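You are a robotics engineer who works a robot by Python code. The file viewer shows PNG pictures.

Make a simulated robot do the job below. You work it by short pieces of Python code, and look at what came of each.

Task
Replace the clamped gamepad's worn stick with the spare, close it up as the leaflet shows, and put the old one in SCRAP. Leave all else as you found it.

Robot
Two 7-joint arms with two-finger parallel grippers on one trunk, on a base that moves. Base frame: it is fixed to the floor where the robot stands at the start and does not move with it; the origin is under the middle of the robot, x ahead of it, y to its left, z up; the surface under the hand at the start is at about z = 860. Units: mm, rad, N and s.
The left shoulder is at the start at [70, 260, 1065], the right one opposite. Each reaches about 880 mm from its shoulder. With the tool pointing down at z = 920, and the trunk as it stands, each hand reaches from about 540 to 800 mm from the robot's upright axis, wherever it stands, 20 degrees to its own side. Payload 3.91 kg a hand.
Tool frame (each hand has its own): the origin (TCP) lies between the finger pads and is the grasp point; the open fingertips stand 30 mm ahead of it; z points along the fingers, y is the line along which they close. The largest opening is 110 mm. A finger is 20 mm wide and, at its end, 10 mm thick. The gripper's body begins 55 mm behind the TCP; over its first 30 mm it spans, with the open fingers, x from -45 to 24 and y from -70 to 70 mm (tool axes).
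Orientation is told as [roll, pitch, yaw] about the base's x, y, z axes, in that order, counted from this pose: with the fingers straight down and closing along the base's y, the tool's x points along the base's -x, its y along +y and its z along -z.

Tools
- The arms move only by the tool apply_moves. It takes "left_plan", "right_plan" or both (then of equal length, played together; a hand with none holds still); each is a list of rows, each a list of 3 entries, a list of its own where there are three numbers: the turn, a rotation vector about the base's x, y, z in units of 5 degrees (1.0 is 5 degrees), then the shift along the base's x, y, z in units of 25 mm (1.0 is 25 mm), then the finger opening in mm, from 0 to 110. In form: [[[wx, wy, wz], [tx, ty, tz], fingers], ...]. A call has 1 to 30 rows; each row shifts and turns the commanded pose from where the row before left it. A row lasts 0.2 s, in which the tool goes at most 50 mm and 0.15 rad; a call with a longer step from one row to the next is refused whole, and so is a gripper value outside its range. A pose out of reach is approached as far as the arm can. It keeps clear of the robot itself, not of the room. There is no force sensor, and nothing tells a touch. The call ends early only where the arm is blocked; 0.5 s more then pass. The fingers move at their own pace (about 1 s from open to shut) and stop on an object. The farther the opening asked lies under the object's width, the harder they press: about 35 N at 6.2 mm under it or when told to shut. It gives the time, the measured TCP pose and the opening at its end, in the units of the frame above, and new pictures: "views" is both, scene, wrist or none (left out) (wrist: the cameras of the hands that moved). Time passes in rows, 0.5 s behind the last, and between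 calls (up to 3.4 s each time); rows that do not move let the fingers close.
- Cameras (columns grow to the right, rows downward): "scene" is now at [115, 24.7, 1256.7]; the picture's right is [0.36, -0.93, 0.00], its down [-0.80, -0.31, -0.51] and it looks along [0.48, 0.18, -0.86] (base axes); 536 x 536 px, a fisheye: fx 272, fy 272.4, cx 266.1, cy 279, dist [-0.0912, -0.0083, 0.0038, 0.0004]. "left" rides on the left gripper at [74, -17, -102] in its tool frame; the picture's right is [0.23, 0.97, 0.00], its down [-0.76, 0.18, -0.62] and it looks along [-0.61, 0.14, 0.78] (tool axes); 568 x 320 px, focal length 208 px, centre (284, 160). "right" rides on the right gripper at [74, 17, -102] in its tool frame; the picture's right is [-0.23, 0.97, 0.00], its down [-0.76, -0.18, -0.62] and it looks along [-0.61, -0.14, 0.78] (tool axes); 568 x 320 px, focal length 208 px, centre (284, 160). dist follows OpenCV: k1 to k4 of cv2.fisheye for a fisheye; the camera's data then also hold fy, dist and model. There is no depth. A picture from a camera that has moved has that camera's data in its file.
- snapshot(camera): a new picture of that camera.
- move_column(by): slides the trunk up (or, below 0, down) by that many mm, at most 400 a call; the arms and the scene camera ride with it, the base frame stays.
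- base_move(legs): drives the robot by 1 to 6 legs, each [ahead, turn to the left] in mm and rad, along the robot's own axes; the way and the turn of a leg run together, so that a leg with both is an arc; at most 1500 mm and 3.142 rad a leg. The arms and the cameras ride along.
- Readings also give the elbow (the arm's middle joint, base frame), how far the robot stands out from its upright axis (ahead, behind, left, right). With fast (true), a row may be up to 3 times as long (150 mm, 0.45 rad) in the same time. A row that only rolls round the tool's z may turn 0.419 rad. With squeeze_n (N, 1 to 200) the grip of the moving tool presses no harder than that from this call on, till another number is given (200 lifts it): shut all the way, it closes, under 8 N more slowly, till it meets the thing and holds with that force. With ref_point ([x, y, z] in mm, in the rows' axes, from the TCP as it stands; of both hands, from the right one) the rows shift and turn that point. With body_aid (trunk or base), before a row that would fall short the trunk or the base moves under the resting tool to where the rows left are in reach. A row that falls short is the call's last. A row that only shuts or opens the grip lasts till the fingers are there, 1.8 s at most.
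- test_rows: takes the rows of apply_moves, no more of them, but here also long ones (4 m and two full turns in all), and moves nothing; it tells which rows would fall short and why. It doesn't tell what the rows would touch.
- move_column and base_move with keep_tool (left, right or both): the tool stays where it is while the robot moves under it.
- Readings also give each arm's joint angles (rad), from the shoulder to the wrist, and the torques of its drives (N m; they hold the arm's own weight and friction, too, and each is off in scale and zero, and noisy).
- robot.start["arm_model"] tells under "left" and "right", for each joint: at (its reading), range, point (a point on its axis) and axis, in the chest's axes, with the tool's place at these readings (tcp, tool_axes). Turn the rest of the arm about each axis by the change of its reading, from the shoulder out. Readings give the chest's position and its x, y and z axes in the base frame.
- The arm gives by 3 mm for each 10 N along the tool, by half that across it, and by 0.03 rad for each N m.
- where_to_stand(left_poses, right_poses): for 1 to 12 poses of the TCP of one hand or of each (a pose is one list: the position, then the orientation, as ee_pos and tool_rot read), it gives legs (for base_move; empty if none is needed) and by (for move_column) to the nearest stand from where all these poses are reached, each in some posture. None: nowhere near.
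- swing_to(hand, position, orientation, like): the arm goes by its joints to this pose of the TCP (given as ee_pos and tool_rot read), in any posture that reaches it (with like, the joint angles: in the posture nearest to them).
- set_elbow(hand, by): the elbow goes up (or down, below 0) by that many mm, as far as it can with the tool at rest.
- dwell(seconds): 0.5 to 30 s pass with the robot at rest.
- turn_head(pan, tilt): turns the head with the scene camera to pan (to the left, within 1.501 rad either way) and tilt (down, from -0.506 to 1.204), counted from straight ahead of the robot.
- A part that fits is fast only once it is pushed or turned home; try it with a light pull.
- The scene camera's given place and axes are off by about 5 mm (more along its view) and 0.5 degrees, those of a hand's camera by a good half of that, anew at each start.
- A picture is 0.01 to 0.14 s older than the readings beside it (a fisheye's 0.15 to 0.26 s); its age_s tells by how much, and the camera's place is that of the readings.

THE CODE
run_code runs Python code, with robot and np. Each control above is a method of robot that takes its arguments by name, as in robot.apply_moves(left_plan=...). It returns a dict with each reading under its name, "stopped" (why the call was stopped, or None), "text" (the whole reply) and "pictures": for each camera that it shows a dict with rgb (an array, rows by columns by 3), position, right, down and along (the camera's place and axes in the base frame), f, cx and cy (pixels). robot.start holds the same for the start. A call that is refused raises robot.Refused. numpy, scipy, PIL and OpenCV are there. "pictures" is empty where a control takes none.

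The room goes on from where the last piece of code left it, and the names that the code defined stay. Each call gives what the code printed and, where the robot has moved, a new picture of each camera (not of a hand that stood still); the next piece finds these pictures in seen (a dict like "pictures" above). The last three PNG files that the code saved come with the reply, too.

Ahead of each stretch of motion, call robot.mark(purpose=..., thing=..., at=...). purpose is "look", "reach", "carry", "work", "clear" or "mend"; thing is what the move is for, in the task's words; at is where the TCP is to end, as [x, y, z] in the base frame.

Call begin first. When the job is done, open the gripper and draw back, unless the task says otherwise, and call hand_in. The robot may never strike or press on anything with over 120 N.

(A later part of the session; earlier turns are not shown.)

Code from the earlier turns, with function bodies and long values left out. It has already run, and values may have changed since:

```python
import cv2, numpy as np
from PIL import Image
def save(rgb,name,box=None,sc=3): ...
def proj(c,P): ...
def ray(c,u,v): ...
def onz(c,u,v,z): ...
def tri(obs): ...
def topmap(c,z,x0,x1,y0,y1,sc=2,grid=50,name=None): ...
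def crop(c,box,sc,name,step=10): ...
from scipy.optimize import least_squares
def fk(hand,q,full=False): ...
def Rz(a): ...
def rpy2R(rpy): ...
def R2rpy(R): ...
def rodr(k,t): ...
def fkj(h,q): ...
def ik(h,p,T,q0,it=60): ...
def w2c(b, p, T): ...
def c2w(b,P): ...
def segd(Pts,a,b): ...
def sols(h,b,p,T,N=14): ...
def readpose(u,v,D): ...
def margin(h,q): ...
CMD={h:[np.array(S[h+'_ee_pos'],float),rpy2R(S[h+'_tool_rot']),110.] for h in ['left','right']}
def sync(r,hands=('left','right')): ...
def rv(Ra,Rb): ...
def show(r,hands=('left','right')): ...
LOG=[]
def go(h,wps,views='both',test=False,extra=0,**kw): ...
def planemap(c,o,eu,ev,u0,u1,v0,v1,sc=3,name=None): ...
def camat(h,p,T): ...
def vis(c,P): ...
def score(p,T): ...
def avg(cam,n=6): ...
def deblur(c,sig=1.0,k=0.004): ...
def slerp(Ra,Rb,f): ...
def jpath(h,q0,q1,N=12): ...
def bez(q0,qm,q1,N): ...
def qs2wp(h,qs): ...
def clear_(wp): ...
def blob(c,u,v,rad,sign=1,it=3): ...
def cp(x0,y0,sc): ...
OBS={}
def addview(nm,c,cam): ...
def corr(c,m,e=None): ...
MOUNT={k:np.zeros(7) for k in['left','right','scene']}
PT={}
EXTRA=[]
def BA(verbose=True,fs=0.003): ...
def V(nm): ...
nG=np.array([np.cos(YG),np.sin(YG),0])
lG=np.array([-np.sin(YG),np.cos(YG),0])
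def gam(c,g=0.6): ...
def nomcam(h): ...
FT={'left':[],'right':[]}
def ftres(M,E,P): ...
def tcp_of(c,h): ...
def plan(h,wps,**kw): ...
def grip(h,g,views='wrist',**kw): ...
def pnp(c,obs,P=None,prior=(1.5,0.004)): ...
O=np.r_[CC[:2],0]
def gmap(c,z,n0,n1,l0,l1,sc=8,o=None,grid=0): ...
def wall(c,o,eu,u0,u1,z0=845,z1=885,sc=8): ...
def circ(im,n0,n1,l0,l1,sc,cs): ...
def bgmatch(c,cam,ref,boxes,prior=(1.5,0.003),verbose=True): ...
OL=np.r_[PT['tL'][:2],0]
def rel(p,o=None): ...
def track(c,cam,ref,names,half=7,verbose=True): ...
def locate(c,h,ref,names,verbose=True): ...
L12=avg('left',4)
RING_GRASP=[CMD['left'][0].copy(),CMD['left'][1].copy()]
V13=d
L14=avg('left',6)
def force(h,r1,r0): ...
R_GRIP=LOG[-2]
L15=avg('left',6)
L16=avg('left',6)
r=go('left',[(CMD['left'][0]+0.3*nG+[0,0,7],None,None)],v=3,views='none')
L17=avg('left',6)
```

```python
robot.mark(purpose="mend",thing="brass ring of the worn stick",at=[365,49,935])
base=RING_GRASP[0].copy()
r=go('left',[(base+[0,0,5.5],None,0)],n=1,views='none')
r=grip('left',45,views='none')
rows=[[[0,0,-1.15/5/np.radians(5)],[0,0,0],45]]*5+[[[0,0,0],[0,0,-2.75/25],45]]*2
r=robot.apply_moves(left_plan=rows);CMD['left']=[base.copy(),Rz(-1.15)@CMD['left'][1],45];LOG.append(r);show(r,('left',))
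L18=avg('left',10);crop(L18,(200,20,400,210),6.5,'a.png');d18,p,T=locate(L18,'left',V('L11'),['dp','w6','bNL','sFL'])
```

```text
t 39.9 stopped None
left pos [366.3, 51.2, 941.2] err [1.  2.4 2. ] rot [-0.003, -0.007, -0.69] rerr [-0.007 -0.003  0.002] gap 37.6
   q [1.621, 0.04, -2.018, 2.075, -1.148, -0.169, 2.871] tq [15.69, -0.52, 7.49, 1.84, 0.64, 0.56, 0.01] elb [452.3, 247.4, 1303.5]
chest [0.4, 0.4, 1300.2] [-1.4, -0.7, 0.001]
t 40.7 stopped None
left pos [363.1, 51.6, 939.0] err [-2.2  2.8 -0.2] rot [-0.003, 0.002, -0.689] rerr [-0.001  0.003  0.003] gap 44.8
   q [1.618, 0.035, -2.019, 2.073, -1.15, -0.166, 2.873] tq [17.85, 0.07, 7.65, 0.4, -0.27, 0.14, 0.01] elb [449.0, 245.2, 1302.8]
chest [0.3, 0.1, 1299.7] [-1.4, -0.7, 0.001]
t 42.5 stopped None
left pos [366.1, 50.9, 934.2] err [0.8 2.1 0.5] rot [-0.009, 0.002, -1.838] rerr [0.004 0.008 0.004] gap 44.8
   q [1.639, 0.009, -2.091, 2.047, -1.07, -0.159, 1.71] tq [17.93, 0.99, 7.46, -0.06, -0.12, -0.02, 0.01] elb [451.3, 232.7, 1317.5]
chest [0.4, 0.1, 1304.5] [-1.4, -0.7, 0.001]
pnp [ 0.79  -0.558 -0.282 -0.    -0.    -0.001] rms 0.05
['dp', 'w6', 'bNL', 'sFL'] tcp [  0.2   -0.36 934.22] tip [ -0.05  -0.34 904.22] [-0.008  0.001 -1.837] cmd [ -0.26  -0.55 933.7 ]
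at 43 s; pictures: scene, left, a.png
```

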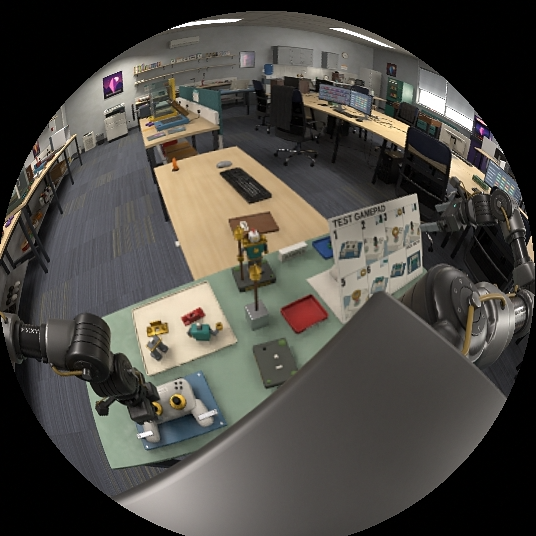

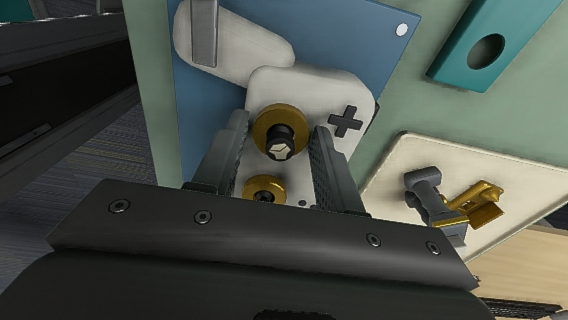

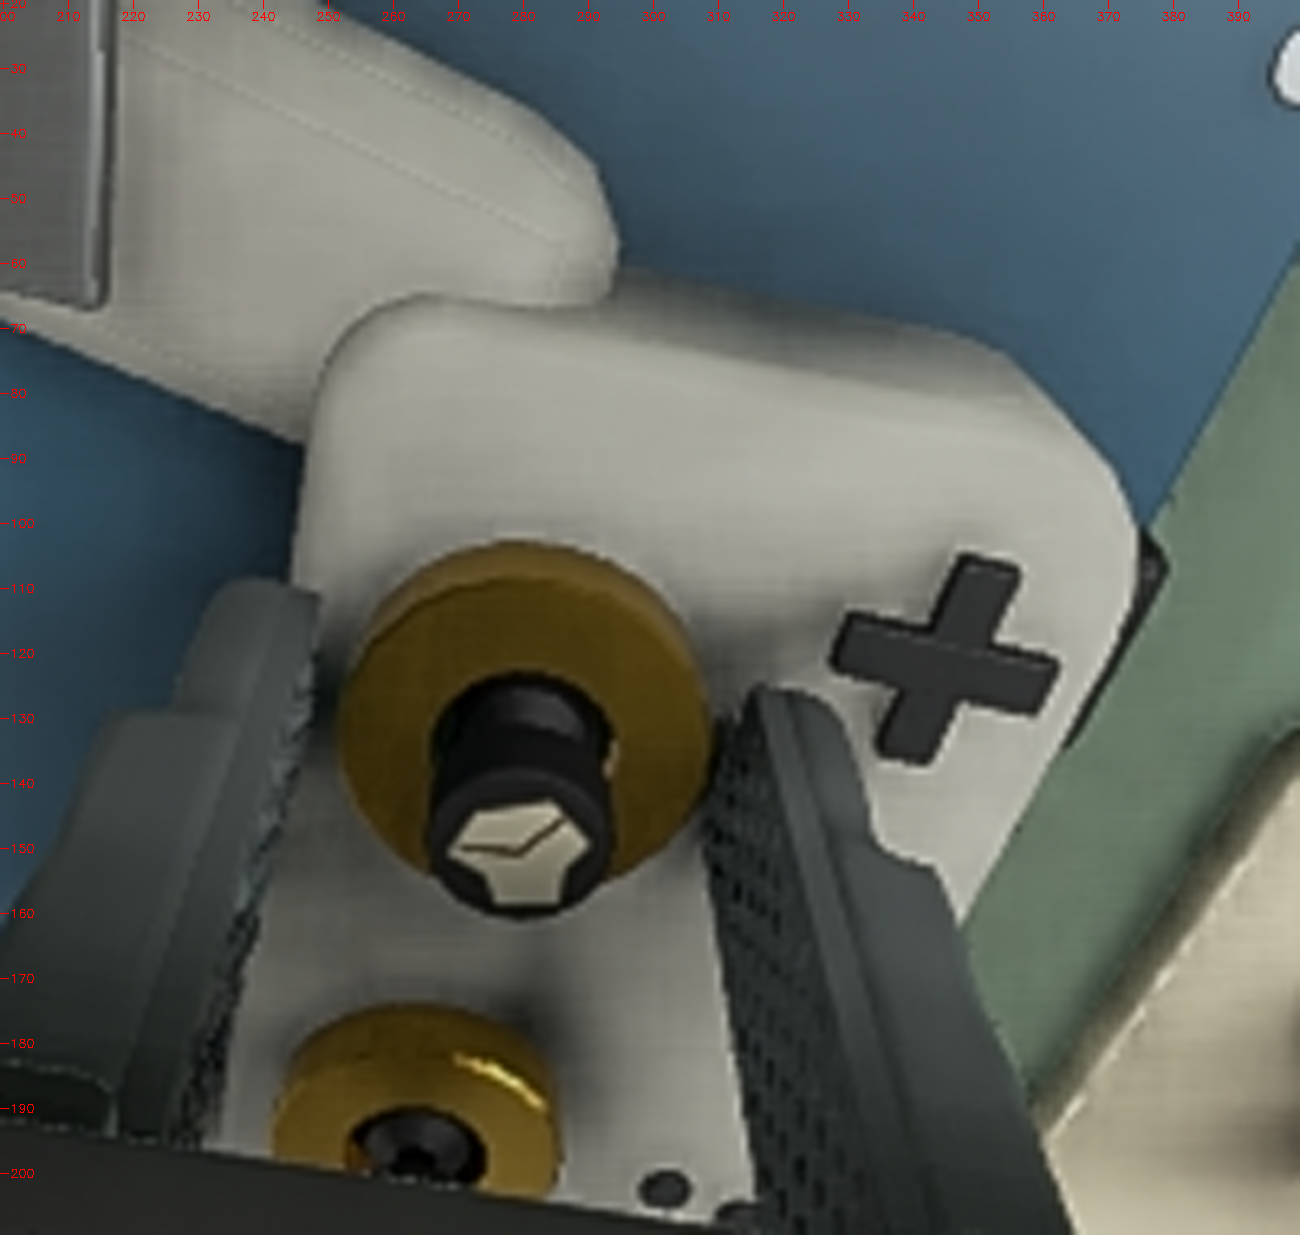

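```python
from scipy.ndimage import map_coordinates as mc
def chan(c,kind):
    a=c.get('f32',c['rgb']).astype(np.float32)
    return {'g':a.mean(2),'y':a[...,0]-a[...,2],'t':a[...,1]-a[...,0],'gr':a[...,1]-(a[...,0]+a[...,2])/2}[kind]
def circfit(c,z,cen,rad,angs,kind='g',sign=1,w=1.6,fixr=False):
    g=chan(c,kind);pts=[]
    for a in np.radians(angs):
        u=np.cos(a)*nG+np.sin(a)*lG;rs=np.arange(rad-w,rad+w,0.05);P=np.r_[cen[:2],z]+rs[:,None]*u;uv=proj(c,P)
        v=mc(g,[uv[:,1],uv[:,0]],order=3,mode='nearest');dv=sign*np.gradient(v);i=dv.argmax()
        if 0<i<len(rs)-1:
            m=np.clip(dv-0.5*dv[i],0,None)*(abs(rs-rs[i])<0.8);rr=(m*rs).sum()/m.sum();pts.append((rr*np.cos(a),rr*np.sin(a)))
    pts=np.array(pts)
    s=least_squares(lambda x:np.hypot(*(pts-x[:2]).T)-(rad if fixr else x[2]),[0,0,rad],loss='soft_l1',f_scale=0.15)
    return s.x.round(2),np.std(s.fun).round(2),len(pts)
d12=locate(L12,'left',V('L11'),['dp','w6','bNL','sFL'])[0];d14=locate(L14,'left',V('L11'),['dp','w6','bNL','sFL'])[0]
for nm,d in[('L10',V('L10')),('L11',V('L11')),('L12',d12),('L13',V13),('L14',d14),('L18',d18)]:
    print(nm,'hole',circfit(d,910,OL,9.1,np.arange(25,156,5),'y',1),'foot',circfit(d,901.5,OL,19,np.arange(45,136,4),'g',1,fixr=True),'far',circfit(d,909.5,OL,19,np.r_[np.arange(-35,5,4),np.arange(180,225,4)],'y',-1,fixr=True))
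Image.fromarray(np.hstack([gmap(gam(d),910,-24,24,-24,26,13,OL,5) for d in(d12,d18)])).save('a.png')
```

```text
pnp [-0.105  0.448  0.977 -0.     0.     0.   ] rms 0.03
['dp', 'w6', 'bNL', 'sFL'] tcp [  0.12   0.1  935.01] tip [  0.07   0.2  905.01] [-0.002  0.003 -1.839] cmd [ -0.26  -0.55 933.7 ]
pnp [ 0.818  0.079  1.335 -0.    -0.     0.   ] rms 0.03
['dp', 'w6', 'bNL', 'sFL'] tcp [  0.15   0.25 936.36] tip [ -0.01   0.16 906.36] [-0.005 -0.003 -1.839] cmd [ -0.26  -0.55 933.7 ]
L10 hole (array([ 0.28, -0.37,  9.28]), np.float64(0.06), 27) foot (array([ 0.19,  0.09, 19.  ]), np.float64(0.12), 23) far (array([ 0.09, -0.63, 19.  ]), np.float64(0.07), 22)
L11 hole (array([ 0.25, -0.65,  9.38]), np.float64(0.06), 27) foot (array([ 0.08,  0.01, 19.  ]), np.float64(0.14), 23) far (array([ 0.05, -1.77, 19.  ]), np.float64(0.22), 22)
L12 hole (array([ 0.28, -0.6 ,  9.38]), np.float64(0.06), 27) foot (array([ 0.16, -0.05, 19.  ]), np.float64(0.13), 23) far (array([ 0.17, -1.7 , 19.  ]), np.float64(0.19), 22)
L13 hole (array([ 0.25, -0.8 ,  9.54]), np.float64(0.07), 27) foot (array([ 0.14, -0.03, 19.  ]), np.float64(0.13), 23) far (array([ 0.15, -1.77, 19.  ]), np.float64(0.16), 22)
L14 hole (array([ 0.21, -0.69,  9.46]), np.float64(0.07), 27) foot (array([ 0.15, -0.02, 19.  ]), np.float64(0.15), 23) far (array([ 0.12, -1.92, 19.  ]), np.float64(0.24), 22)
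L18 hole (array([ 0.28, -0.81,  9.43]), np.float64(0.06), 27) foot (array([ 0.19, -0.18, 19.  ]), np.float64(0.14), 23) far (array([ 0.13, -2.  , 19.  ]), np.float64(0.29), 22)
at 43 s; pictures: a.png
```

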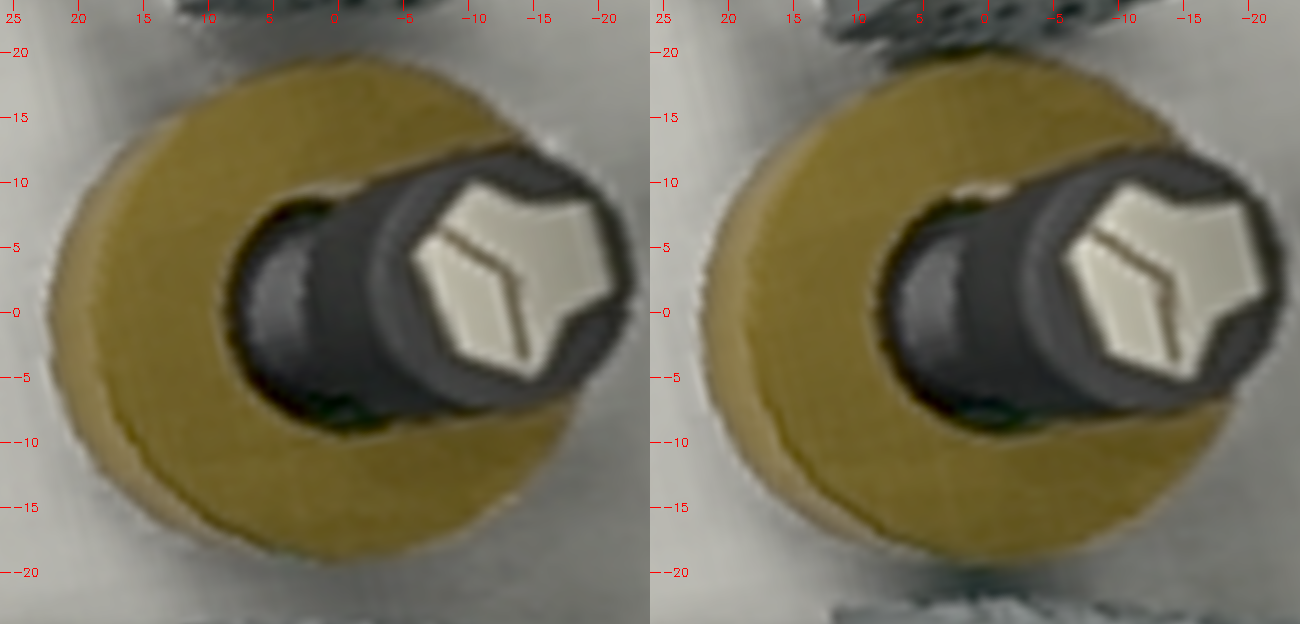

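```python
ORr=np.r_[PT['tR'][:2],0]
def shift(ca,cb,z,o,box,kind='g',mask=None):
    ga,gb=chan(ca,kind),chan(cb,kind);N,L=np.meshgrid(np.arange(box[0],box[1],0.3),np.arange(box[2],box[3],0.3))
    if mask is not None: m=mask(N,L);N=N[m];L=L[m]
    P=(np.r_[o[:2],z]+N.ravel()[:,None]*nG+L.ravel()[:,None]*lG)
    def smp(g,c,P):
        uv=proj(c,P);v=mc(g,[uv[:,1],uv[:,0]],order=3,mode='nearest');return (v-v.mean())/v.std()
    a=smp(ga,ca,P);s=least_squares(lambda x:smp(gb,cb,P+x[0]*nG+x[1]*lG)-a,[0.01,0.01],diff_step=None,loss='soft_l1',f_scale=0.3);return s.x.round(2)
for nm,d in[('L11',V('L11')),('L13',V13),('L14',d14),('L18',d18)]:
    print(nm,'ringL foot',shift(d12,d,901.5,OL,(-14,14,10,23),mask=lambda N,L:abs(np.hypot(N,L)-19)<2),
      'hole',shift(d12,d,910,OL,(-9,9,2,12),'y',mask=lambda N,L:abs(np.hypot(N,L)-9.3)<1.5),
      'far',shift(d12,d,910,OL,(-19,-8,-19,-4),'y',mask=lambda N,L:abs(np.hypot(N,L)-19.5)<2),
      '| stick',shift(d12,d,929,OL,(-7,7,-7,7)),'ringR foot',shift(d12,d,901.5,ORr,(-14,14,10,23),mask=lambda N,L:abs(np.hypot(N,L)-19)<2),'dpad',shift(d12,d,902.5,PT['dp'],(-9,13,-9,13)))
```

```text
L11 ringL foot [-0.06  0.  ] hole [-0.05 -0.03] far [-0.19 -0.02] | stick [-0.03 -0.06] ringR foot [-0.25 -0.12] dpad [0.02 0.  ]
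L13 ringL foot [ 0.01 -0.03] hole [-0.06 -0.04] far [ 0.06 -0.23] | stick [-0.02 -0.05] ringR foot [-0.05 -0.16] dpad [-0.01 -0.03]
L14 ringL foot [-0.05  0.02] hole [-0.1   0.01] far [-0.11 -0.18] | stick [-0.03 -0.04] ringR foot [-0.09 -0.05] dpad [-0.03  0.05]
L18 ringL foot [-0.01 -0.14] hole [-0.02 -0.14] far [-0.05 -0.27] | stick [-0.02 -0.07] ringR foot [ 0.06 -0.11] dpad [-0.05  0.04]
at 43 s; pictures: none, as the robot has not moved
```

```python
robot.mark(purpose="work",thing="brass ring of the worn stick",at=[365,49,985])
r=grip('left',0,views='none');R_GRIP2=r
L19=avg('left',4);d19,p19,T19=locate(L19,'left',V('L11'),['dp','w6','bNL','sFL'])
TURN=1.15
def turnstep(a,dz=0,n=3):
    global TURN
    rows=[[[0,0,a/n/np.radians(5)],[0,0,dz/n/25],0]]*n
    r=robot.apply_moves(left_plan=rows);CMD['left'][1]=Rz(a)@CMD['left'][1];CMD['left'][0]=CMD['left'][0]+[0,0,dz];LOG.append(r);show(r,('left',));TURN+=a
    F=force('left',r,R_GRIP2);print('turned',np.degrees(TURN).round(),F)
    c=avg('left',3);d,p,T=locate(c,'left',V('L11'),['dp','w6','sFL'])
    return r,F,p,d
for a,dz in[(0.2,5.0),(0.3,0),(0.3,0),(0.35,0)]:
    r,F,p,d=turnstep(a,dz)
    if r['stopped'] or p[2]>p19[2]+2.2 or abs(r['left_joint torques'][6])>0.3: break
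L20=avg('left',6);crop(L20,(180,20,400,210),6,'a.png')
```

```text
t 43.5 stopped None
left pos [366.1, 50.8, 934.2] err [0.8 2.  0.5] rot [-0.009, 0.003, -1.838] rerr [0.005 0.008 0.004] gap 37.6
   q [1.639, 0.009, -2.091, 2.047, -1.072, -0.159, 1.712] tq [18.39, 0.07, 7.85, 0.09, -0.14, 0.11, 0.0] elb [449.7, 236.0, 1315.2]
chest [0.4, 0.3, 1304.4] [-1.4, -0.7, 0.001]
pnp [ 0.818 -0.57  -0.336 -0.    -0.    -0.001] rms 0.06
['dp', 'w6', 'bNL', 'sFL'] tcp [  0.25  -0.46 934.16] tip [  0.02  -0.43 904.16] [-0.008  0.001 -1.836] cmd [ -0.26  -0.55 933.7 ]
t 44.6 stopped None
left pos [366.4, 50.8, 934.2] err [ 1.1  2.  -4.5] rot [-0.009, -0.001, -1.641] rerr [-0.     0.009  0.001] gap 37.6
   q [1.628, 0.017, -2.073, 2.051, -1.091, -0.164, 1.906] tq [21.65, 1.54, 10.04, 1.52, -0.6, 0.6, 0.1] elb [444.7, 237.3, 1312.7]
chest [0.7, 0.3, 1305.5] [-1.4, -0.7, 0.001]
turned 77.0 (array([-2.3,  2.2, 14.5]), array([-0.4 ,  0.89,  0.14,  0.14,  0.03, -0.03,  0.1 ]), 0.1)
pnp [ 0.213 -0.357  1.221 -0.    -0.     0.   ] rms 0.07
['dp', 'w6', 'sFL'] tcp [  0.4   -0.64 933.79] tip [  0.2   -0.63 903.79] [-0.006  0.002 -1.641] cmd [ -0.26  -0.55 938.7 ]
t 45.5 stopped None
left pos [367.2, 50.6, 933.8] err [ 1.9  1.8 -4.9] rot [-0.01, -0.003, -1.34] rerr [-0.005  0.009  0.002] gap 37.6
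   q [1.609, 0.033, -2.049, 2.053, -1.117, -0.175, 2.201] tq [22.02, 1.15, 9.48, 2.54, -0.92, 0.71, 0.07] elb [448.9, 244.9, 1306.1]
chest [1.0, 0.1, 1305.6] [-1.4, -0.7, 0.001]
turned 95.0 (array([-3.6,  3.6, 15.6]), array([-0.05,  0.23, -0.08,  0.68,  0.01, -0.18,  0.07]), 0.07)
lost dp 0.71
pnp [-0.786  0.182 -0.031  0.    -0.    -0.   ] rms 0.04
['w6', 'sFL'] tcp [  0.67  -0.65 933.65] tip [  0.48  -0.81 903.65] [-0.008 -0.002 -1.337] cmd [ -0.26  -0.55 938.7 ]
t 46.5 stopped None
left pos [367.4, 50.7, 934.1] err [ 2.1  1.9 -4.6] rot [-0.003, -0.007, -1.042] rerr [-0.008 -0.001 -0.   ] gap 37.6
   q [1.595, 0.037, -2.037, 2.053, -1.136, -0.19, 2.498] tq [20.86, 0.81, 10.0, 2.5, -0.28, 0.97, 0.12] elb [449.0, 245.3, 1303.3]
chest [2.6, -0.4, 1306.5] [-1.4, -0.7, 0.001]
turned 112.0 (array([-4.7,  1.4, 14.3]), array([-0.2 ,  0.8 ,  0.03,  0.27,  0.05, -0.06,  0.12]), 0.12)
lost dp 0.46
pnp [-0.99  -0.483 -0.303 -0.     0.    -0.   ] rms 0.04
['w6', 'sFL'] tcp [  0.62  -0.46 933.92] tip [  0.61  -0.58 903.92] [-0.003 -0.002 -1.041] cmd [ -0.26  -0.55 938.7 ]
t 47.4 stopped None
left pos [367.6, 51.0, 934.3] err [ 2.3  2.2 -4.4] rot [-0.001, -0.004, -0.696] rerr [-0.003 -0.002 -0.004] gap 37.6
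   q [1.59, 0.04, -2.019, 2.058, -1.157, -0.192, 2.848] tq [17.66, -0.12, 9.15, 2.87, 0.12, 1.67, 0.06] elb [451.6, 247.7, 1294.3]
chest [2.3, 1.0, 1305.1] [-1.4, -0.7, 0.001]
turned 132.0 (array([-7.9,  0.1,  8.8]), array([-0.53,  0.72,  0.27, -0.26,  0.01,  0.07,  0.06]), 0.06)
lost dp 0.49
pnp [-2.382 -1.564 -1.143 -0.     0.001 -0.   ] rms 0.04
['w6', 'sFL'] tcp [  0.67  -0.32 933.87] tip [  0.78  -0.41 903.87] [-0.001 -0.004 -0.695] cmd [ -0.26  -0.55 938.7 ]
at 47 s; pictures: scene, left, a.png
```

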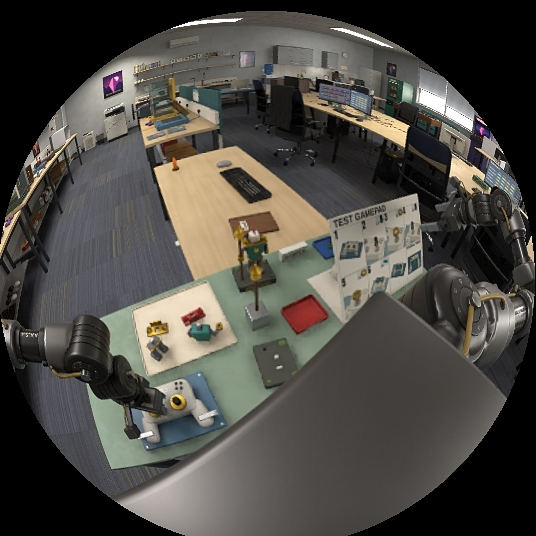

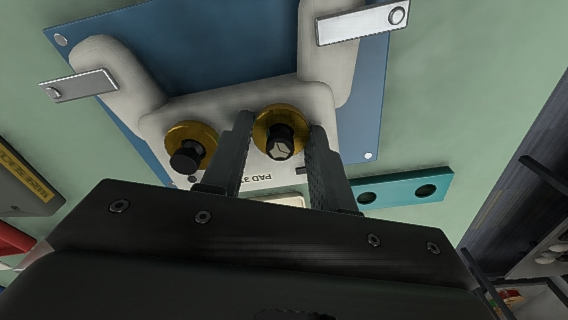

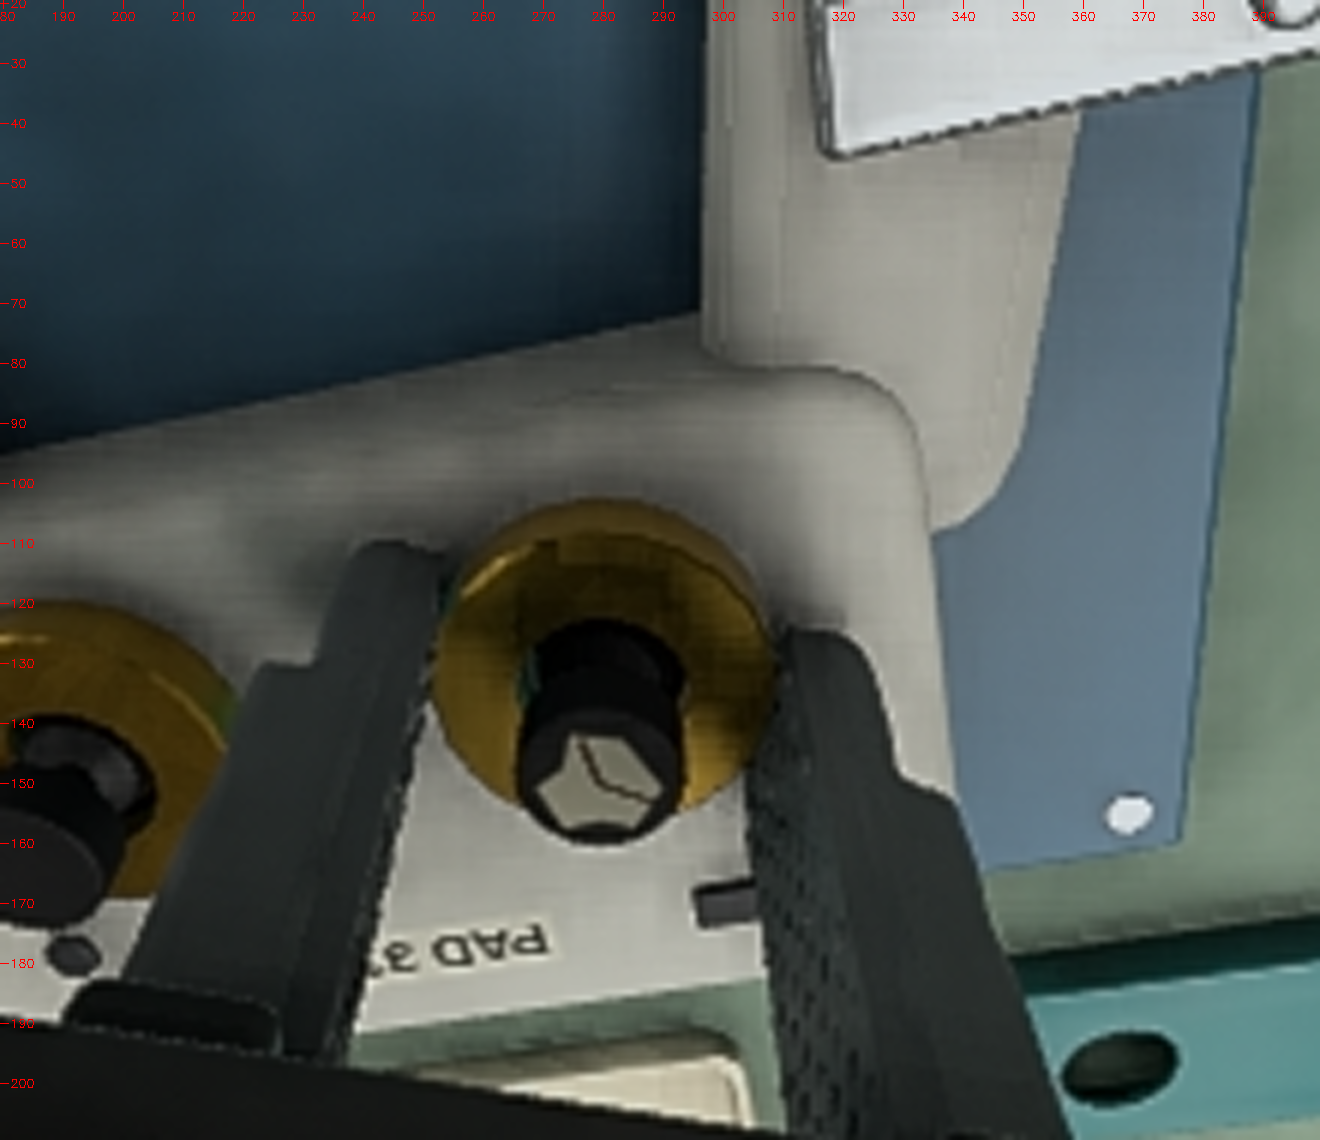

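```python
L20=avg('left',12)
d16=locate(L16,'left',V('L11'),['w6','sFL'])[0];d17=locate(L17,'left',V('L11'),['w6','sFL'])[0];d20=locate(L20,'left',V('L11'),['w6','sFL'])[0]
u=(d16['position']-np.r_[OL[:2],d16['position'][2]]);u/=np.linalg.norm(u);un,ul=u@nG,u@lG;print(un,ul)
for nm,d in[('L17',d17),('L20',d20)]:
    out=dict(foot=shift(d16,d,901.5,OL,(-23,23,-23,23),'y',mask=lambda N,L:(abs(np.hypot(N,L)-19)<1.5)&(N*un+L*ul>12)),
      hole=shift(d16,d,910,OL,(-12,12,-12,12),'y',mask=lambda N,L:(abs(np.hypot(N,L)-9.3)<1.5)&(N*un+L*ul>2)),
      far=shift(d16,d,910,OL,(-23,23,-23,23),'g',mask=lambda N,L:(abs(np.hypot(N,L)-19.5)<1.5)&(N*un+L*ul<-6)&(abs(N*ul-L*un)>11)),
      stick=shift(d16,d,929,OL,(-7,7,-7,7)),ringR=shift(d16,d,901.5,ORr,(-23,23,-23,23),'y',mask=lambda N,L:(abs(np.hypot(N,L)-19)<1.5)&(N*un+L*ul>12)),
      label=shift(d16,d,901.5,O,(39,49,2,16)))
    print(nm,{k:(round(float(v@[un,ul]),2),round(float(v@[ul,-un]),2)) for k,v in out.items()})
Image.fromarray(np.hstack([gmap(gam(d),910,-26,26,-26,26,13,OL,5) for d in(d16,d20)])).save('a.png')
```

```text
pnp [-0.102 -0.567  0.06  -0.    -0.    -0.   ] rms 0.04
['w6', 'sFL'] tcp [  0.19  -0.1  936.07] tip [  0.17  -0.23 906.07] [-0.004 -0.001 -0.69 ] cmd [ -0.26  -0.55 938.7 ]
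pnp [-0.748 -0.244  0.265  0.     0.     0.   ] rms 0.06
['w6', 'sFL'] tcp [ -0.14   0.07 939.55] tip [ -0.24  -0.02 909.55] [-0.004  0.002 -0.69 ] cmd [ -0.26  -0.55 938.7 ]
pnp [-2.383 -1.565 -1.14  -0.     0.001 -0.   ] rms 0.04
['w6', 'sFL'] tcp [  0.67  -0.32 933.88] tip [  0.78  -0.41 903.88] [-0.001 -0.004 -0.695] cmd [ -0.26  -0.55 938.7 ]
-0.9750571407940611 0.22195398664252616
L17 {'foot': (0.14, -0.02), 'hole': (0.04, 0.05), 'far': (0.01, 0.06), 'stick': (0.04, 0.04), 'ringR': (0.33, -0.09), 'label': (-0.08, -0.05)}
L20 {'foot': (-0.17, -0.01), 'hole': (-0.15, 0.1), 'far': (-0.06, -0.04), 'stick': (0.07, 0.03), 'ringR': (0.03, 0.08), 'label': (0.12, 0.04)}
at 47 s; pictures: a.png
```

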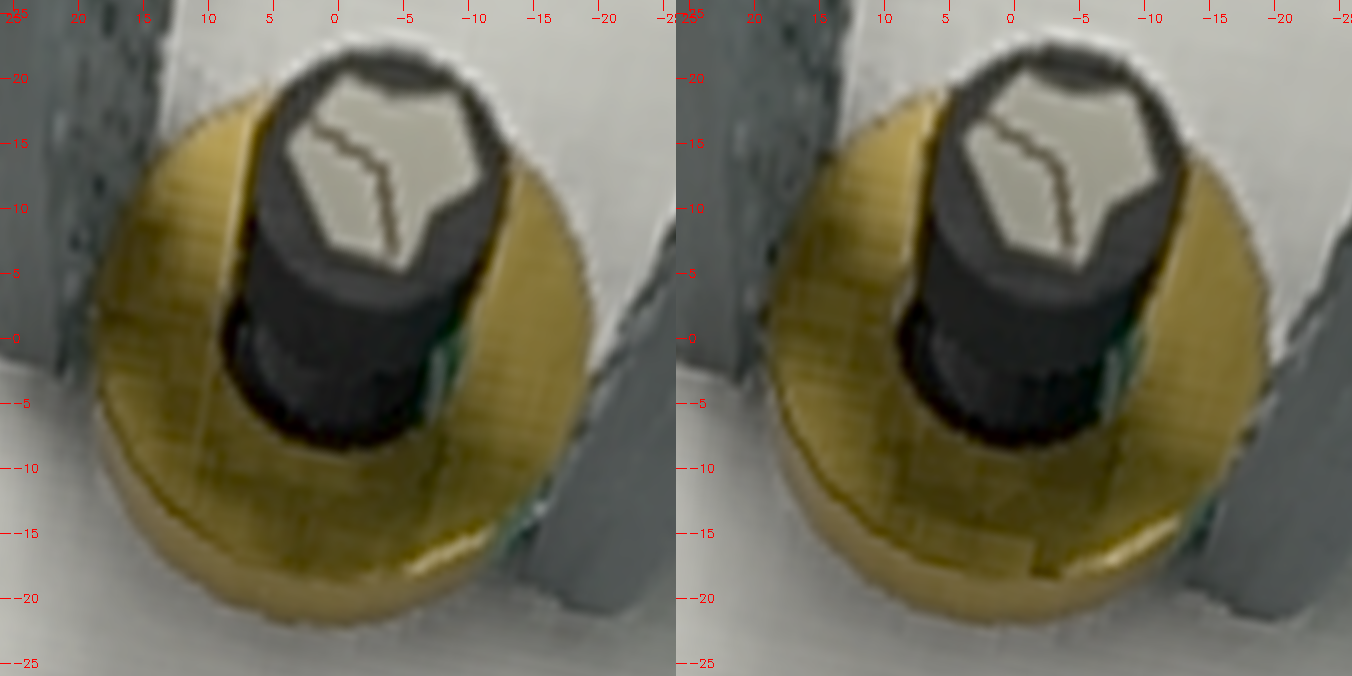

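```python
base=RING_GRASP[0].copy()
def rollrows(a,g,rate=0.38,dz=0):
    n=int(np.ceil(abs(a)/rate+ (1 if abs(a)>1 else 0)));w=np.ones(n)
    if abs(a)>1:w[0]=w[-1]=0.5
    w=w/w.sum();return [[[0,0,float(a*x/np.radians(5))],[0,0,float(dz*x/25)],g] for x in w]
rows=rollrows(-5.5,45)
print(len(rows),robot.test_rows(left_plan=rows)['text'])
r=go('left',[(base+[0,0,2.0],None,45)],n=1,views='none',extra=2)
r=robot.apply_moves(left_plan=rows);CMD['left'][1]=Rz(-5.5)@CMD['left'][1];LOG.append(r);show(r,('left',))
L21=avg('left',8);save(L21['rgb'],'a.png',(120,0,450,220),4);d21,p,T=locate(L21,'left',V('L11'),['dp','w6','sFL','bNL'])
```

```text
16 every row is in reach
t 48.2 stopped None
left pos [363.6, 50.6, 934.8] err [-1.7  1.8 -0.9] rot [-0.001, -0.004, -0.692] rerr [-0.003 -0.002 -0.   ] gap 44.9
   q [1.588, 0.04, -2.019, 2.061, -1.157, -0.195, 2.855] tq [18.44, -0.32, 7.91, 0.32, -0.22, 0.14, 0.0] elb [451.6, 247.7, 1294.3]
chest [0.7, 0.2, 1305.5] [-1.5, -0.7, 0.001]
t 51.8 stopped None
left pos [364.0, 49.6, 936.4] err [-1.3  0.8  0.7] rot [-0.007, -0.004, 0.091] rerr [-0.007 -0.005 -0.   ] gap 44.9
   q [1.752, -0.068, -2.253, 2.073, -0.866, -0.152, -2.599] tq [17.51, 1.72, 6.39, 0.84, -0.09, 0.02, 0.05] elb [442.7, 210.0, 1356.9]
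chest [0.5, -1.1, 1306.0] [-1.4, -0.7, 0.001]
pnp [-1.743 -1.543  0.461 -0.001 -0.001  0.   ] rms 0.22
['dp', 'w6', 'sFL', 'bNL'] tcp [ -2.2   -1.96 935.8 ] tip [ -2.11  -2.07 905.8 ] [-0.005 -0.002  0.091] cmd [ -0.26  -0.55 935.7 ]
at 52 s; pictures: scene, left, a.png
```

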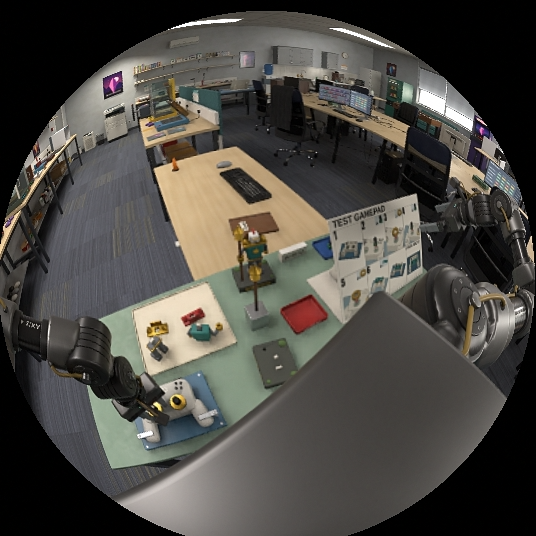

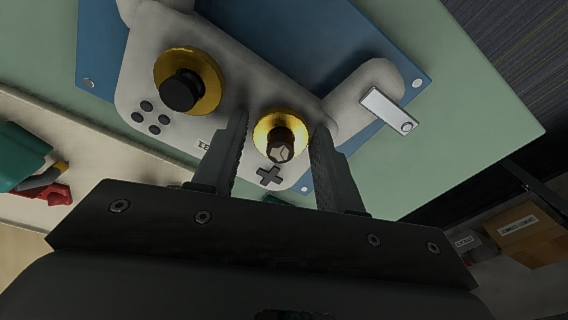

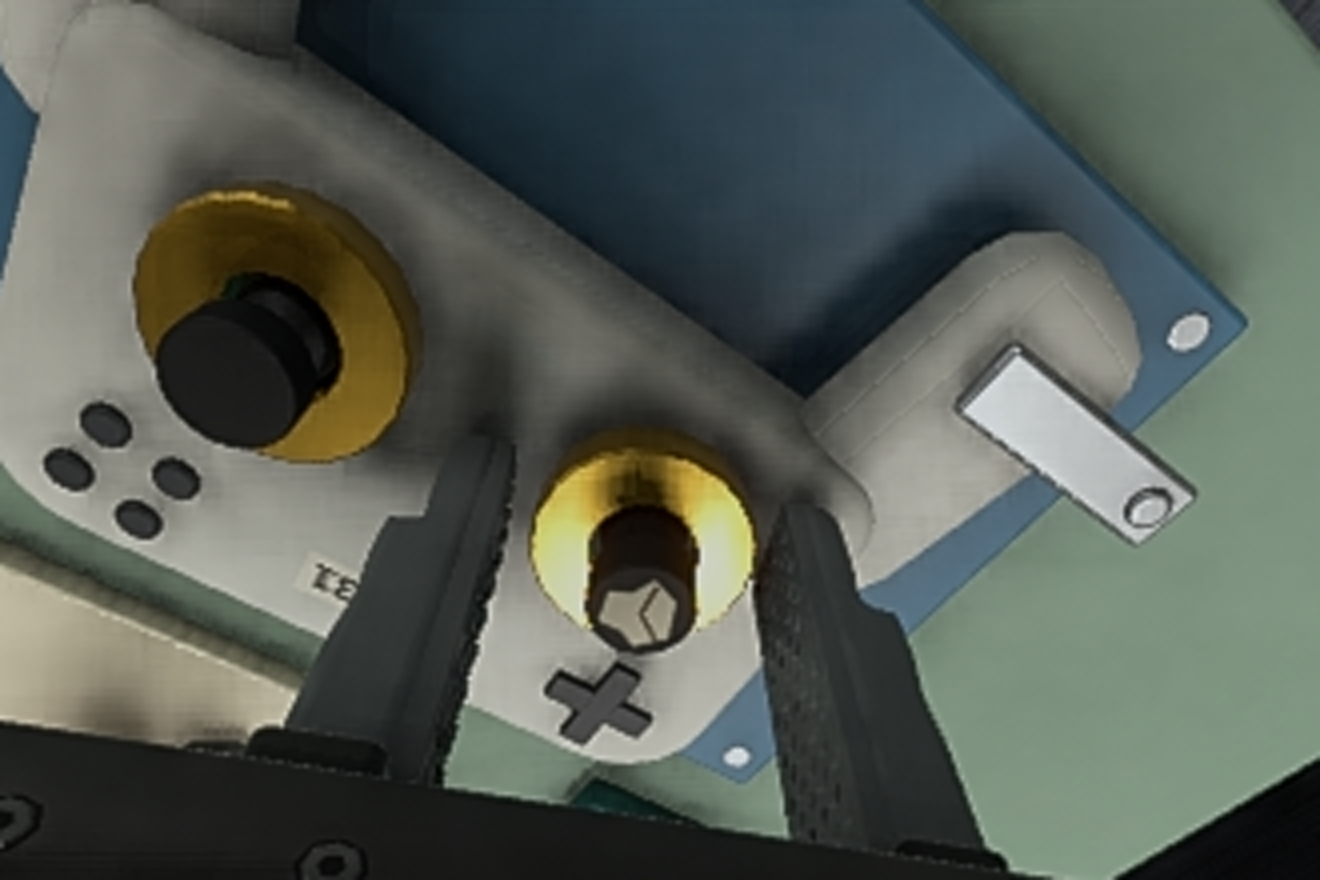

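```python
addview('L21',L21,'left');f=cp(120,0,4)
OBS['L21']=dict(dp=f(599,703),bNL=f(176,479),bNR=f(106,424),bFL=f(139,519),bFR=f(69,469),sFL=blob(L21,*f(737,756),6),sNL=blob(L21,*f(1189,332),8),sFR=blob(L21,89,84,8),cL=f(1149,508),tR=f(229,384))
OBS['L21'].update({k:v for k,v in track(L21,'left',V('L11'),['w6']).items()})
addview('L20',L20,'left');f=cp(180,20,6)
OBS['L20']=dict(bNL=f(74,956),sFL=blob(L20,*f(1130,813),7),sNR=blob(L20,60,40,8),cL=(398.5,15.8));OBS['L20'].pop('cL');OBS['L20'].update(track(L20,'left',V('L11'),['w6']))
for nm,c in[('L18',L18),('L16',L16)]:
    addview(nm,c,'left');OBS[nm]=track(c,'left',V('L11'),['w6','sFL']+(['dp','bNL'] if nm=='L18' else []))
OBS['L16']['sNR']=blob(L16,64,39,8)
def ftres(M,E,P):
    c=corr(nomcam('left'),M['left']);X=np.array([x[0] for x in FT['left']],float);U=np.array([x[1] for x in FT['left']])
    X=X+np.sign(X[:,1:2])*[0,0.9,0]+[0,0,0]
    return ((proj(c,X)-U)/1.5).ravel()
EXTRA[:]=[ftres];BA()
OL=np.r_[PT['w6'][:2],0]*0+np.r_[PT['tL'][:2],0];ORr=np.r_[PT['tR'][:2],0]
for v in['L3','L4','L5','L10','L11','L18','L16','L20','L21']:print(v,rel(tcp_of(V(v),'left')[0]))
```

```text
L1 rms 0.23 worst kFL 0.87 err [ 1.3 -0.6  0.9] [-0.    -0.     0.001]
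P0 rms 0.2 worst kFL 0.4 err [ 0.1 -0.3 -0.1] [ 0. -0. -0.]
P1 rms 0.17 worst dp 0.51 err [0.3 0.4 0.1] [ 0.    -0.     0.001]
P3 rms 0.11 worst tL 0.25 err [-0.2 -0.2 -0.1] [-0.  0. -0.]
R0 rms 0.26 worst kNL 0.56 err [0.2 0.7 0.1] [ 0.001 -0.     0.   ]
R2 rms 0.15 worst tR 0.46 err [-0.1 -0.4 -0. ] [-0.001  0.    -0.   ]
L2 rms 0.19 worst sFR 0.49 err [-0.1  0.2 -0.3] [ 0.    -0.     0.001]
L3 rms 0.12 worst tR 0.32 err [-0.  -0.  -0.7] [-0.001  0.    -0.   ]
L4 rms 0.14 worst kFL 0.33 err [-0.1  0.9  0.7] [-0. -0. -0.]
L5 rms 0.14 worst w4 0.3 err [-1.  -0.6  0. ] [-0.     0.    -0.001]
L7 rms 0.31 worst sFL 0.64 err [-0.5  0.3  0.3] [-0.  0. -0.]
L8 rms 0.21 worst sFL 0.34 err [ 0.   0.9 -1. ] [ 0. -0. -0.]
L10 rms 0.23 worst sFR 0.59 err [0.5 0.3 0.6] [-0.    -0.001  0.   ]
L11 rms 0.22 worst w1 0.68 err [-0.7 -0.8 -0.1] [0. 0. 0.]
L21 rms 0.46 worst sFR 1.96 err [-0.4  0.5  0.6] [-0.001 -0.    -0.001]
L20 rms 4.93 worst bNL 13.93 err [-0.9 -0.6 -0.9] [-0.     0.001 -0.   ]
L18 rms 0.08 worst dp 0.12 err [ 0.6 -0.4 -0. ] [-0. -0. -0.]
L16 rms 0.08 worst sFL 0.12 err [ 1.4  0.  -0. ] [ 0.    -0.     0.001]
left [ 2.6 -1.4  2.3] [0.002 0.001 0.002 0.   ] sd [0.431 0.508 0.889 0.002 0.002 0.002 0.003]
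right [ 2.7  0.6 -1.7] [-0.004  0.     0.009  0.001] sd [1.373 1.383 1.458 0.003 0.003 0.003 0.003]
scene [6.4 3.2 7.3] [-0.005  0.004 -0.001 -0.001] sd [1.3   1.355 1.681 0.003 0.003 0.002 0.002]
bFL [392.8 -35.8 904.9] [0.4 0.5 0.9]
bFR [386.2 -46.8 904.7] [0.4 0.5 0.9]
bNL [382.1 -29.2 904.8] [0.4 0.5 0.9]
bNR [375.4 -39.9 904.7] [0.4 0.5 0.9]
cL [333.7 133.6 905.8] [0.5 0.5 1. ]
cR [277.5 -64.5 906.1] [0.6 0.6 1.2]
dp [410.3  54.8 904.7] [0.4 0.4 0.9]
kFL [394.4  67.2 916.4] [0.4 0.4 1. ]
kFR [364.2 -40.9 915.6] [0.5 0.5 1. ]
kNL [350.   79.5 915.5] [0.4 0.4 1. ]
pb [459.6 110.5 860.4] [0.5 0.6 1.2]
pt [459. 109. 869.] [0.5 0.6 1.2]
sFL [447.8 103.8 871.7] [0.5 0.5 0.9]
sFR [390.8 -97.7 871.6] [0.6 0.6 1.1]
sNL [310.4 142.3 872.4] [0.5 0.5 1.1]
sNR [253.9 -59.8 871.6] [0.5 0.6 1.2]
tL [365.8  50.4 929.4] [0.4 0.4 0.9]
tR [348.5 -11.4 929.4] [0.4 0.4 0.9]
w1 [369.3  55.9 930.7] [0.4 0.5 1.2]
w2 [372.5  51.2 931.4] [0.4 0.5 1.2]
w3 [369.3  44.4 931.4] [0.4 0.6 1.2]
w4 [363.   44.3 931.2] [0.4 0.6 1.2]
w5 [358.9  50.2 930.1] [0.4 0.5 1.2]
w6 [365.7  50.7 931.6] [0.4 0.4 0.9]
L3 [  0.11 -32.57 933.39]
L4 [ -0.56 -32.96 933.52]
L5 [ -0.82 -32.15 936.13]
L10 [ -0.27  -0.76 977.51]
L11 [  1.63   0.64 938.19]
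L18 [  0.2   -1.4  934.48]
L16 [  1.76  -0.14 936.01]
L20 [  2.12  -0.1  934.1 ]
L21 [ -1.25  -0.82 935.89]
at 52 s; pictures: none, as the robot has not moved
```

```python
OBS['L20']['bFL']=OBS['L20'].pop('bNL');OBS['L21']['sFR']=blob(L21,*proj(V('L21'),PT['sFR']),8);BA(False)
OL=np.r_[PT['tL'][:2],0];ORr=np.r_[PT['tR'][:2],0];O=(OL+ORr)/2;ZT=PT['dp'][2]-1.1;print(OL,ORr,ZT,PT['tL'],PT['tR'],PT['w6'])
def ringpose(c,o,kind='y'):
    """fit height of a ring from its foot (camera side) and its far top edge and hole"""
    u=c['position']-np.r_[o[:2],c['position'][2]];dist=np.linalg.norm(u);u/=dist;a0=np.degrees(np.arctan2(u@lG,u@nG));un=np.array([u@nG,u@lG])
    ft=circfit(c,ZT,o,19,a0+np.arange(-45,46,4),kind,-1,w=2.2,fixr=True)[0][:2];ho=circfit(c,ZT+9,o,9.4,a0+np.arange(-60,61,5),kind,1,w=2.2,fixr=True)[0][:2]
    return 'foot dz',round(-float(ft@un)*(c['position'][2]-ZT)/(dist-17),2),'hole dz',round(-float(ho@un)*(c['position'][2]-ZT-9)/(dist-8),2),ft,ho
for v in['L10','L11','L18','L16','L20','L21']:
    print(v,rel(tcp_of(V(v),'left')[0]),'L',ringpose(V(v),OL));print('                        R',ringpose(V(v),ORr))
```

```text
[365.847  50.432   0.   ] [348.528 -11.395   0.   ] 903.5741610906474 [365.847  50.432 929.351] [348.528 -11.395 929.322] [365.754  50.688 931.549]
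L10 [ -0.28  -0.78 977.47] L ('foot dz', np.float64(0.96), 'hole dz', np.float64(0.99), array([-0.03, -0.33]), array([ 0.19, -0.37]))
                        R ('foot dz', np.float64(0.76), 'hole dz', np.float64(0.7), array([ 0.21, -0.51]), array([ 0.14, -0.54]))
L11 [  1.61   0.62 938.14] L ('foot dz', np.float64(1.03), 'hole dz', np.float64(1.04), array([-0.04, -0.46]), array([ 0.1 , -0.55]))
                        R ('foot dz', np.float64(1.05), 'hole dz', np.float64(1.09), array([ 0.2 , -0.94]), array([ 0.12, -1.14]))
L18 [  0.18  -1.43 934.44] L ('foot dz', np.float64(1.4), 'hole dz', np.float64(1.29), array([-0.03, -0.63]), array([ 0.13, -0.69]))
                        R ('foot dz', np.float64(1.34), 'hole dz', np.float64(1.32), array([ 0.47, -1.2 ]), array([ 0.13, -1.4 ]))
L16 [  1.63  -0.16 936.18] L ('foot dz', np.float64(2.12), 'hole dz', np.float64(1.71), array([0.96, 0.06]), array([ 0.92, -0.1 ]))
                        R ('foot dz', np.float64(1.25), 'hole dz', np.float64(1.15), array([ 1.13, -0.16]), array([ 1.22, -0.18]))
L20 [  1.98  -0.11 934.35] L ('foot dz', np.float64(2.29), 'hole dz', np.float64(1.95), array([1.08, 0.17]), array([1.12, 0.09]))
                        R ('foot dz', np.float64(0.99), 'hole dz', np.float64(0.88), array([ 1.05, -0.01]), array([ 1.12, -0.  ]))
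L21 [ -1.24  -0.83 935.83] L ('foot dz', np.float64(0.89), 'hole dz', np.float64(1.5), array([0.3 , 0.29]), array([0.52, 0.77]))
                        R ('foot dz', np.float64(-0.08), 'hole dz', np.float64(0.32), array([0.04, 0.2 ]), array([ 0.14, -0.09]))
at 52 s; pictures: none, as the robot has not moved
```

```python
REF=V('L11')
def loc(c,h='left',verbose=True,names=('dp','w6','sFL','sNL','sNR','sFR','bNL','bNR','bFL','bFR','cL','cR')):
    c0=corr(c,MOUNT[h]);o={}
    for k in names:
        uv=proj(c0,PT[k])
        if not(12<uv[0]<556 and 8<uv[1]<205) or (PT[k]-c0['position'])@c0['along']<20:continue
        for rf in(['L11','L21'] if k in('dp','w6') else ['L21','L10','L1']):
            if k not in OBS[rf]:continue
            t=track(c,h,V(rf),[k],verbose=False)
            if t:o.update(t);break
    d=pnp(c0,o,prior=(1.0,0.0015));p,T=tcp_of(d,h)
    if verbose:print(list(o),'tcp',rel(p),'tip',rel(p+T@[0,0,30]),R2rpy(T).round(4),'cmd',rel(CMD[h][0]))
    return d,p,T
r=go('left',[(CMD['left'][0]+1.4*nG+0.9*lG,None,None)],n=1,views='none')
r=grip('left',0,views='none');R_GRIP2=r
c=avg('left',4);d,p,T=loc(c);Z0=p[2];print(ringpose(d,OL))
def turnstep(a,dz=0,rate=0.3):
    global TURN
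    r=robot.apply_moves(left_plan=rollrows(a,0,rate,dz));CMD['left'][1]=Rz(a)@CMD['left'][1];CMD['left'][0]=CMD['left'][0]+[0,0,dz];LOG.append(r);show(r,('left',));TURN+=a
    F=force('left',r,R_GRIP2);print('turned',np.degrees(TURN).round(),F)
    c=avg('left',4);d,p,T=loc(c);print(ringpose(d,OL))
    return r,F,p,d
r,F,p,d=turnstep(1.6,2.5)
save(d['rgb'],'a.png',(120,0,450,220),4)
```

```text
t 52.4 stopped None
left pos [367.1, 51.6, 935.8] err [0.2 2.3 0.1] rot [-0.007, -0.004, 0.091] rerr [-0.007 -0.005 -0.   ] gap 44.9
   q [1.752, -0.063, -2.255, 2.068, -0.864, -0.148, -2.608] tq [18.63, 1.4, 6.47, 0.05, -0.05, 0.12, -0.02] elb [444.8, 213.7, 1354.7]
chest [0.5, -1.2, 1306.0] [-1.4, -0.7, 0.001]
t 53.3 stopped None
left pos [367.3, 51.5, 935.8] err [0.4 2.2 0.1] rot [-0.007, -0.002, 0.091] rerr [-0.007 -0.003 -0.   ] gap 37.6
   q [1.752, -0.063, -2.255, 2.068, -0.864, -0.148, -2.609] tq [18.0, 0.91, 7.09, -0.06, -0.11, 0.04, 0.14] elb [444.8, 213.7, 1354.7]
chest [0.3, -1.2, 1306.0] [-1.4, -0.7, 0.001]
pnp [ 0.285  0.848  0.205  0.     0.001 -0.002] rms 0.18
['dp', 'w6', 'sFL', 'sNL', 'sFR', 'bNL', 'bNR', 'bFL', 'bFR', 'cL'] tcp [  0.52   0.64 935.52] tip [  0.59   0.56 905.52] [-0.003 -0.001  0.089] cmd [  1.35  -0.78 935.7 ]
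('foot dz', np.float64(0.78), 'hole dz', np.float64(1.43), array([0.28, 0.2 ]), array([0.65, 0.44]))
t 55.1 stopped None
left pos [366.7, 51.8, 936.2] err [-0.2  2.5 -2. ] rot [-0.004, -0.004, 1.688] rerr [ 0.004 -0.003 -0.003] gap 37.7
   q [1.693, -0.019, -2.152, 2.068, -0.998, -0.155, -1.018] tq [21.59, 1.01, 9.04, -0.26, -0.55, -0.39, 0.07] elb [446.6, 227.0, 1333.7]
chest [0.7, -1.3, 1303.8] [-1.4, -0.7, 0.001]
turned 223.0 (array([ 1.9,  1. , 10.3]), array([-0.23, -0.71,  0.12,  0.26, -0.09, -0.1 , -0.07]), -0.07)
pnp [ 0.548 -0.004  0.562 -0.001  0.001 -0.001] rms 0.51
['dp', 'w6', 'sFL'] tcp [ -0.23   0.28 936.3 ] tip [ -0.26   0.34 906.3 ] [ 0.    -0.002  1.689] cmd [  1.35  -0.78 938.2 ]
('foot dz', np.float64(1.0), 'hole dz', np.float64(1.51), array([-0.38,  0.28]), array([-0.46,  0.69]))
at 55 s; pictures: scene, left, a.png
```

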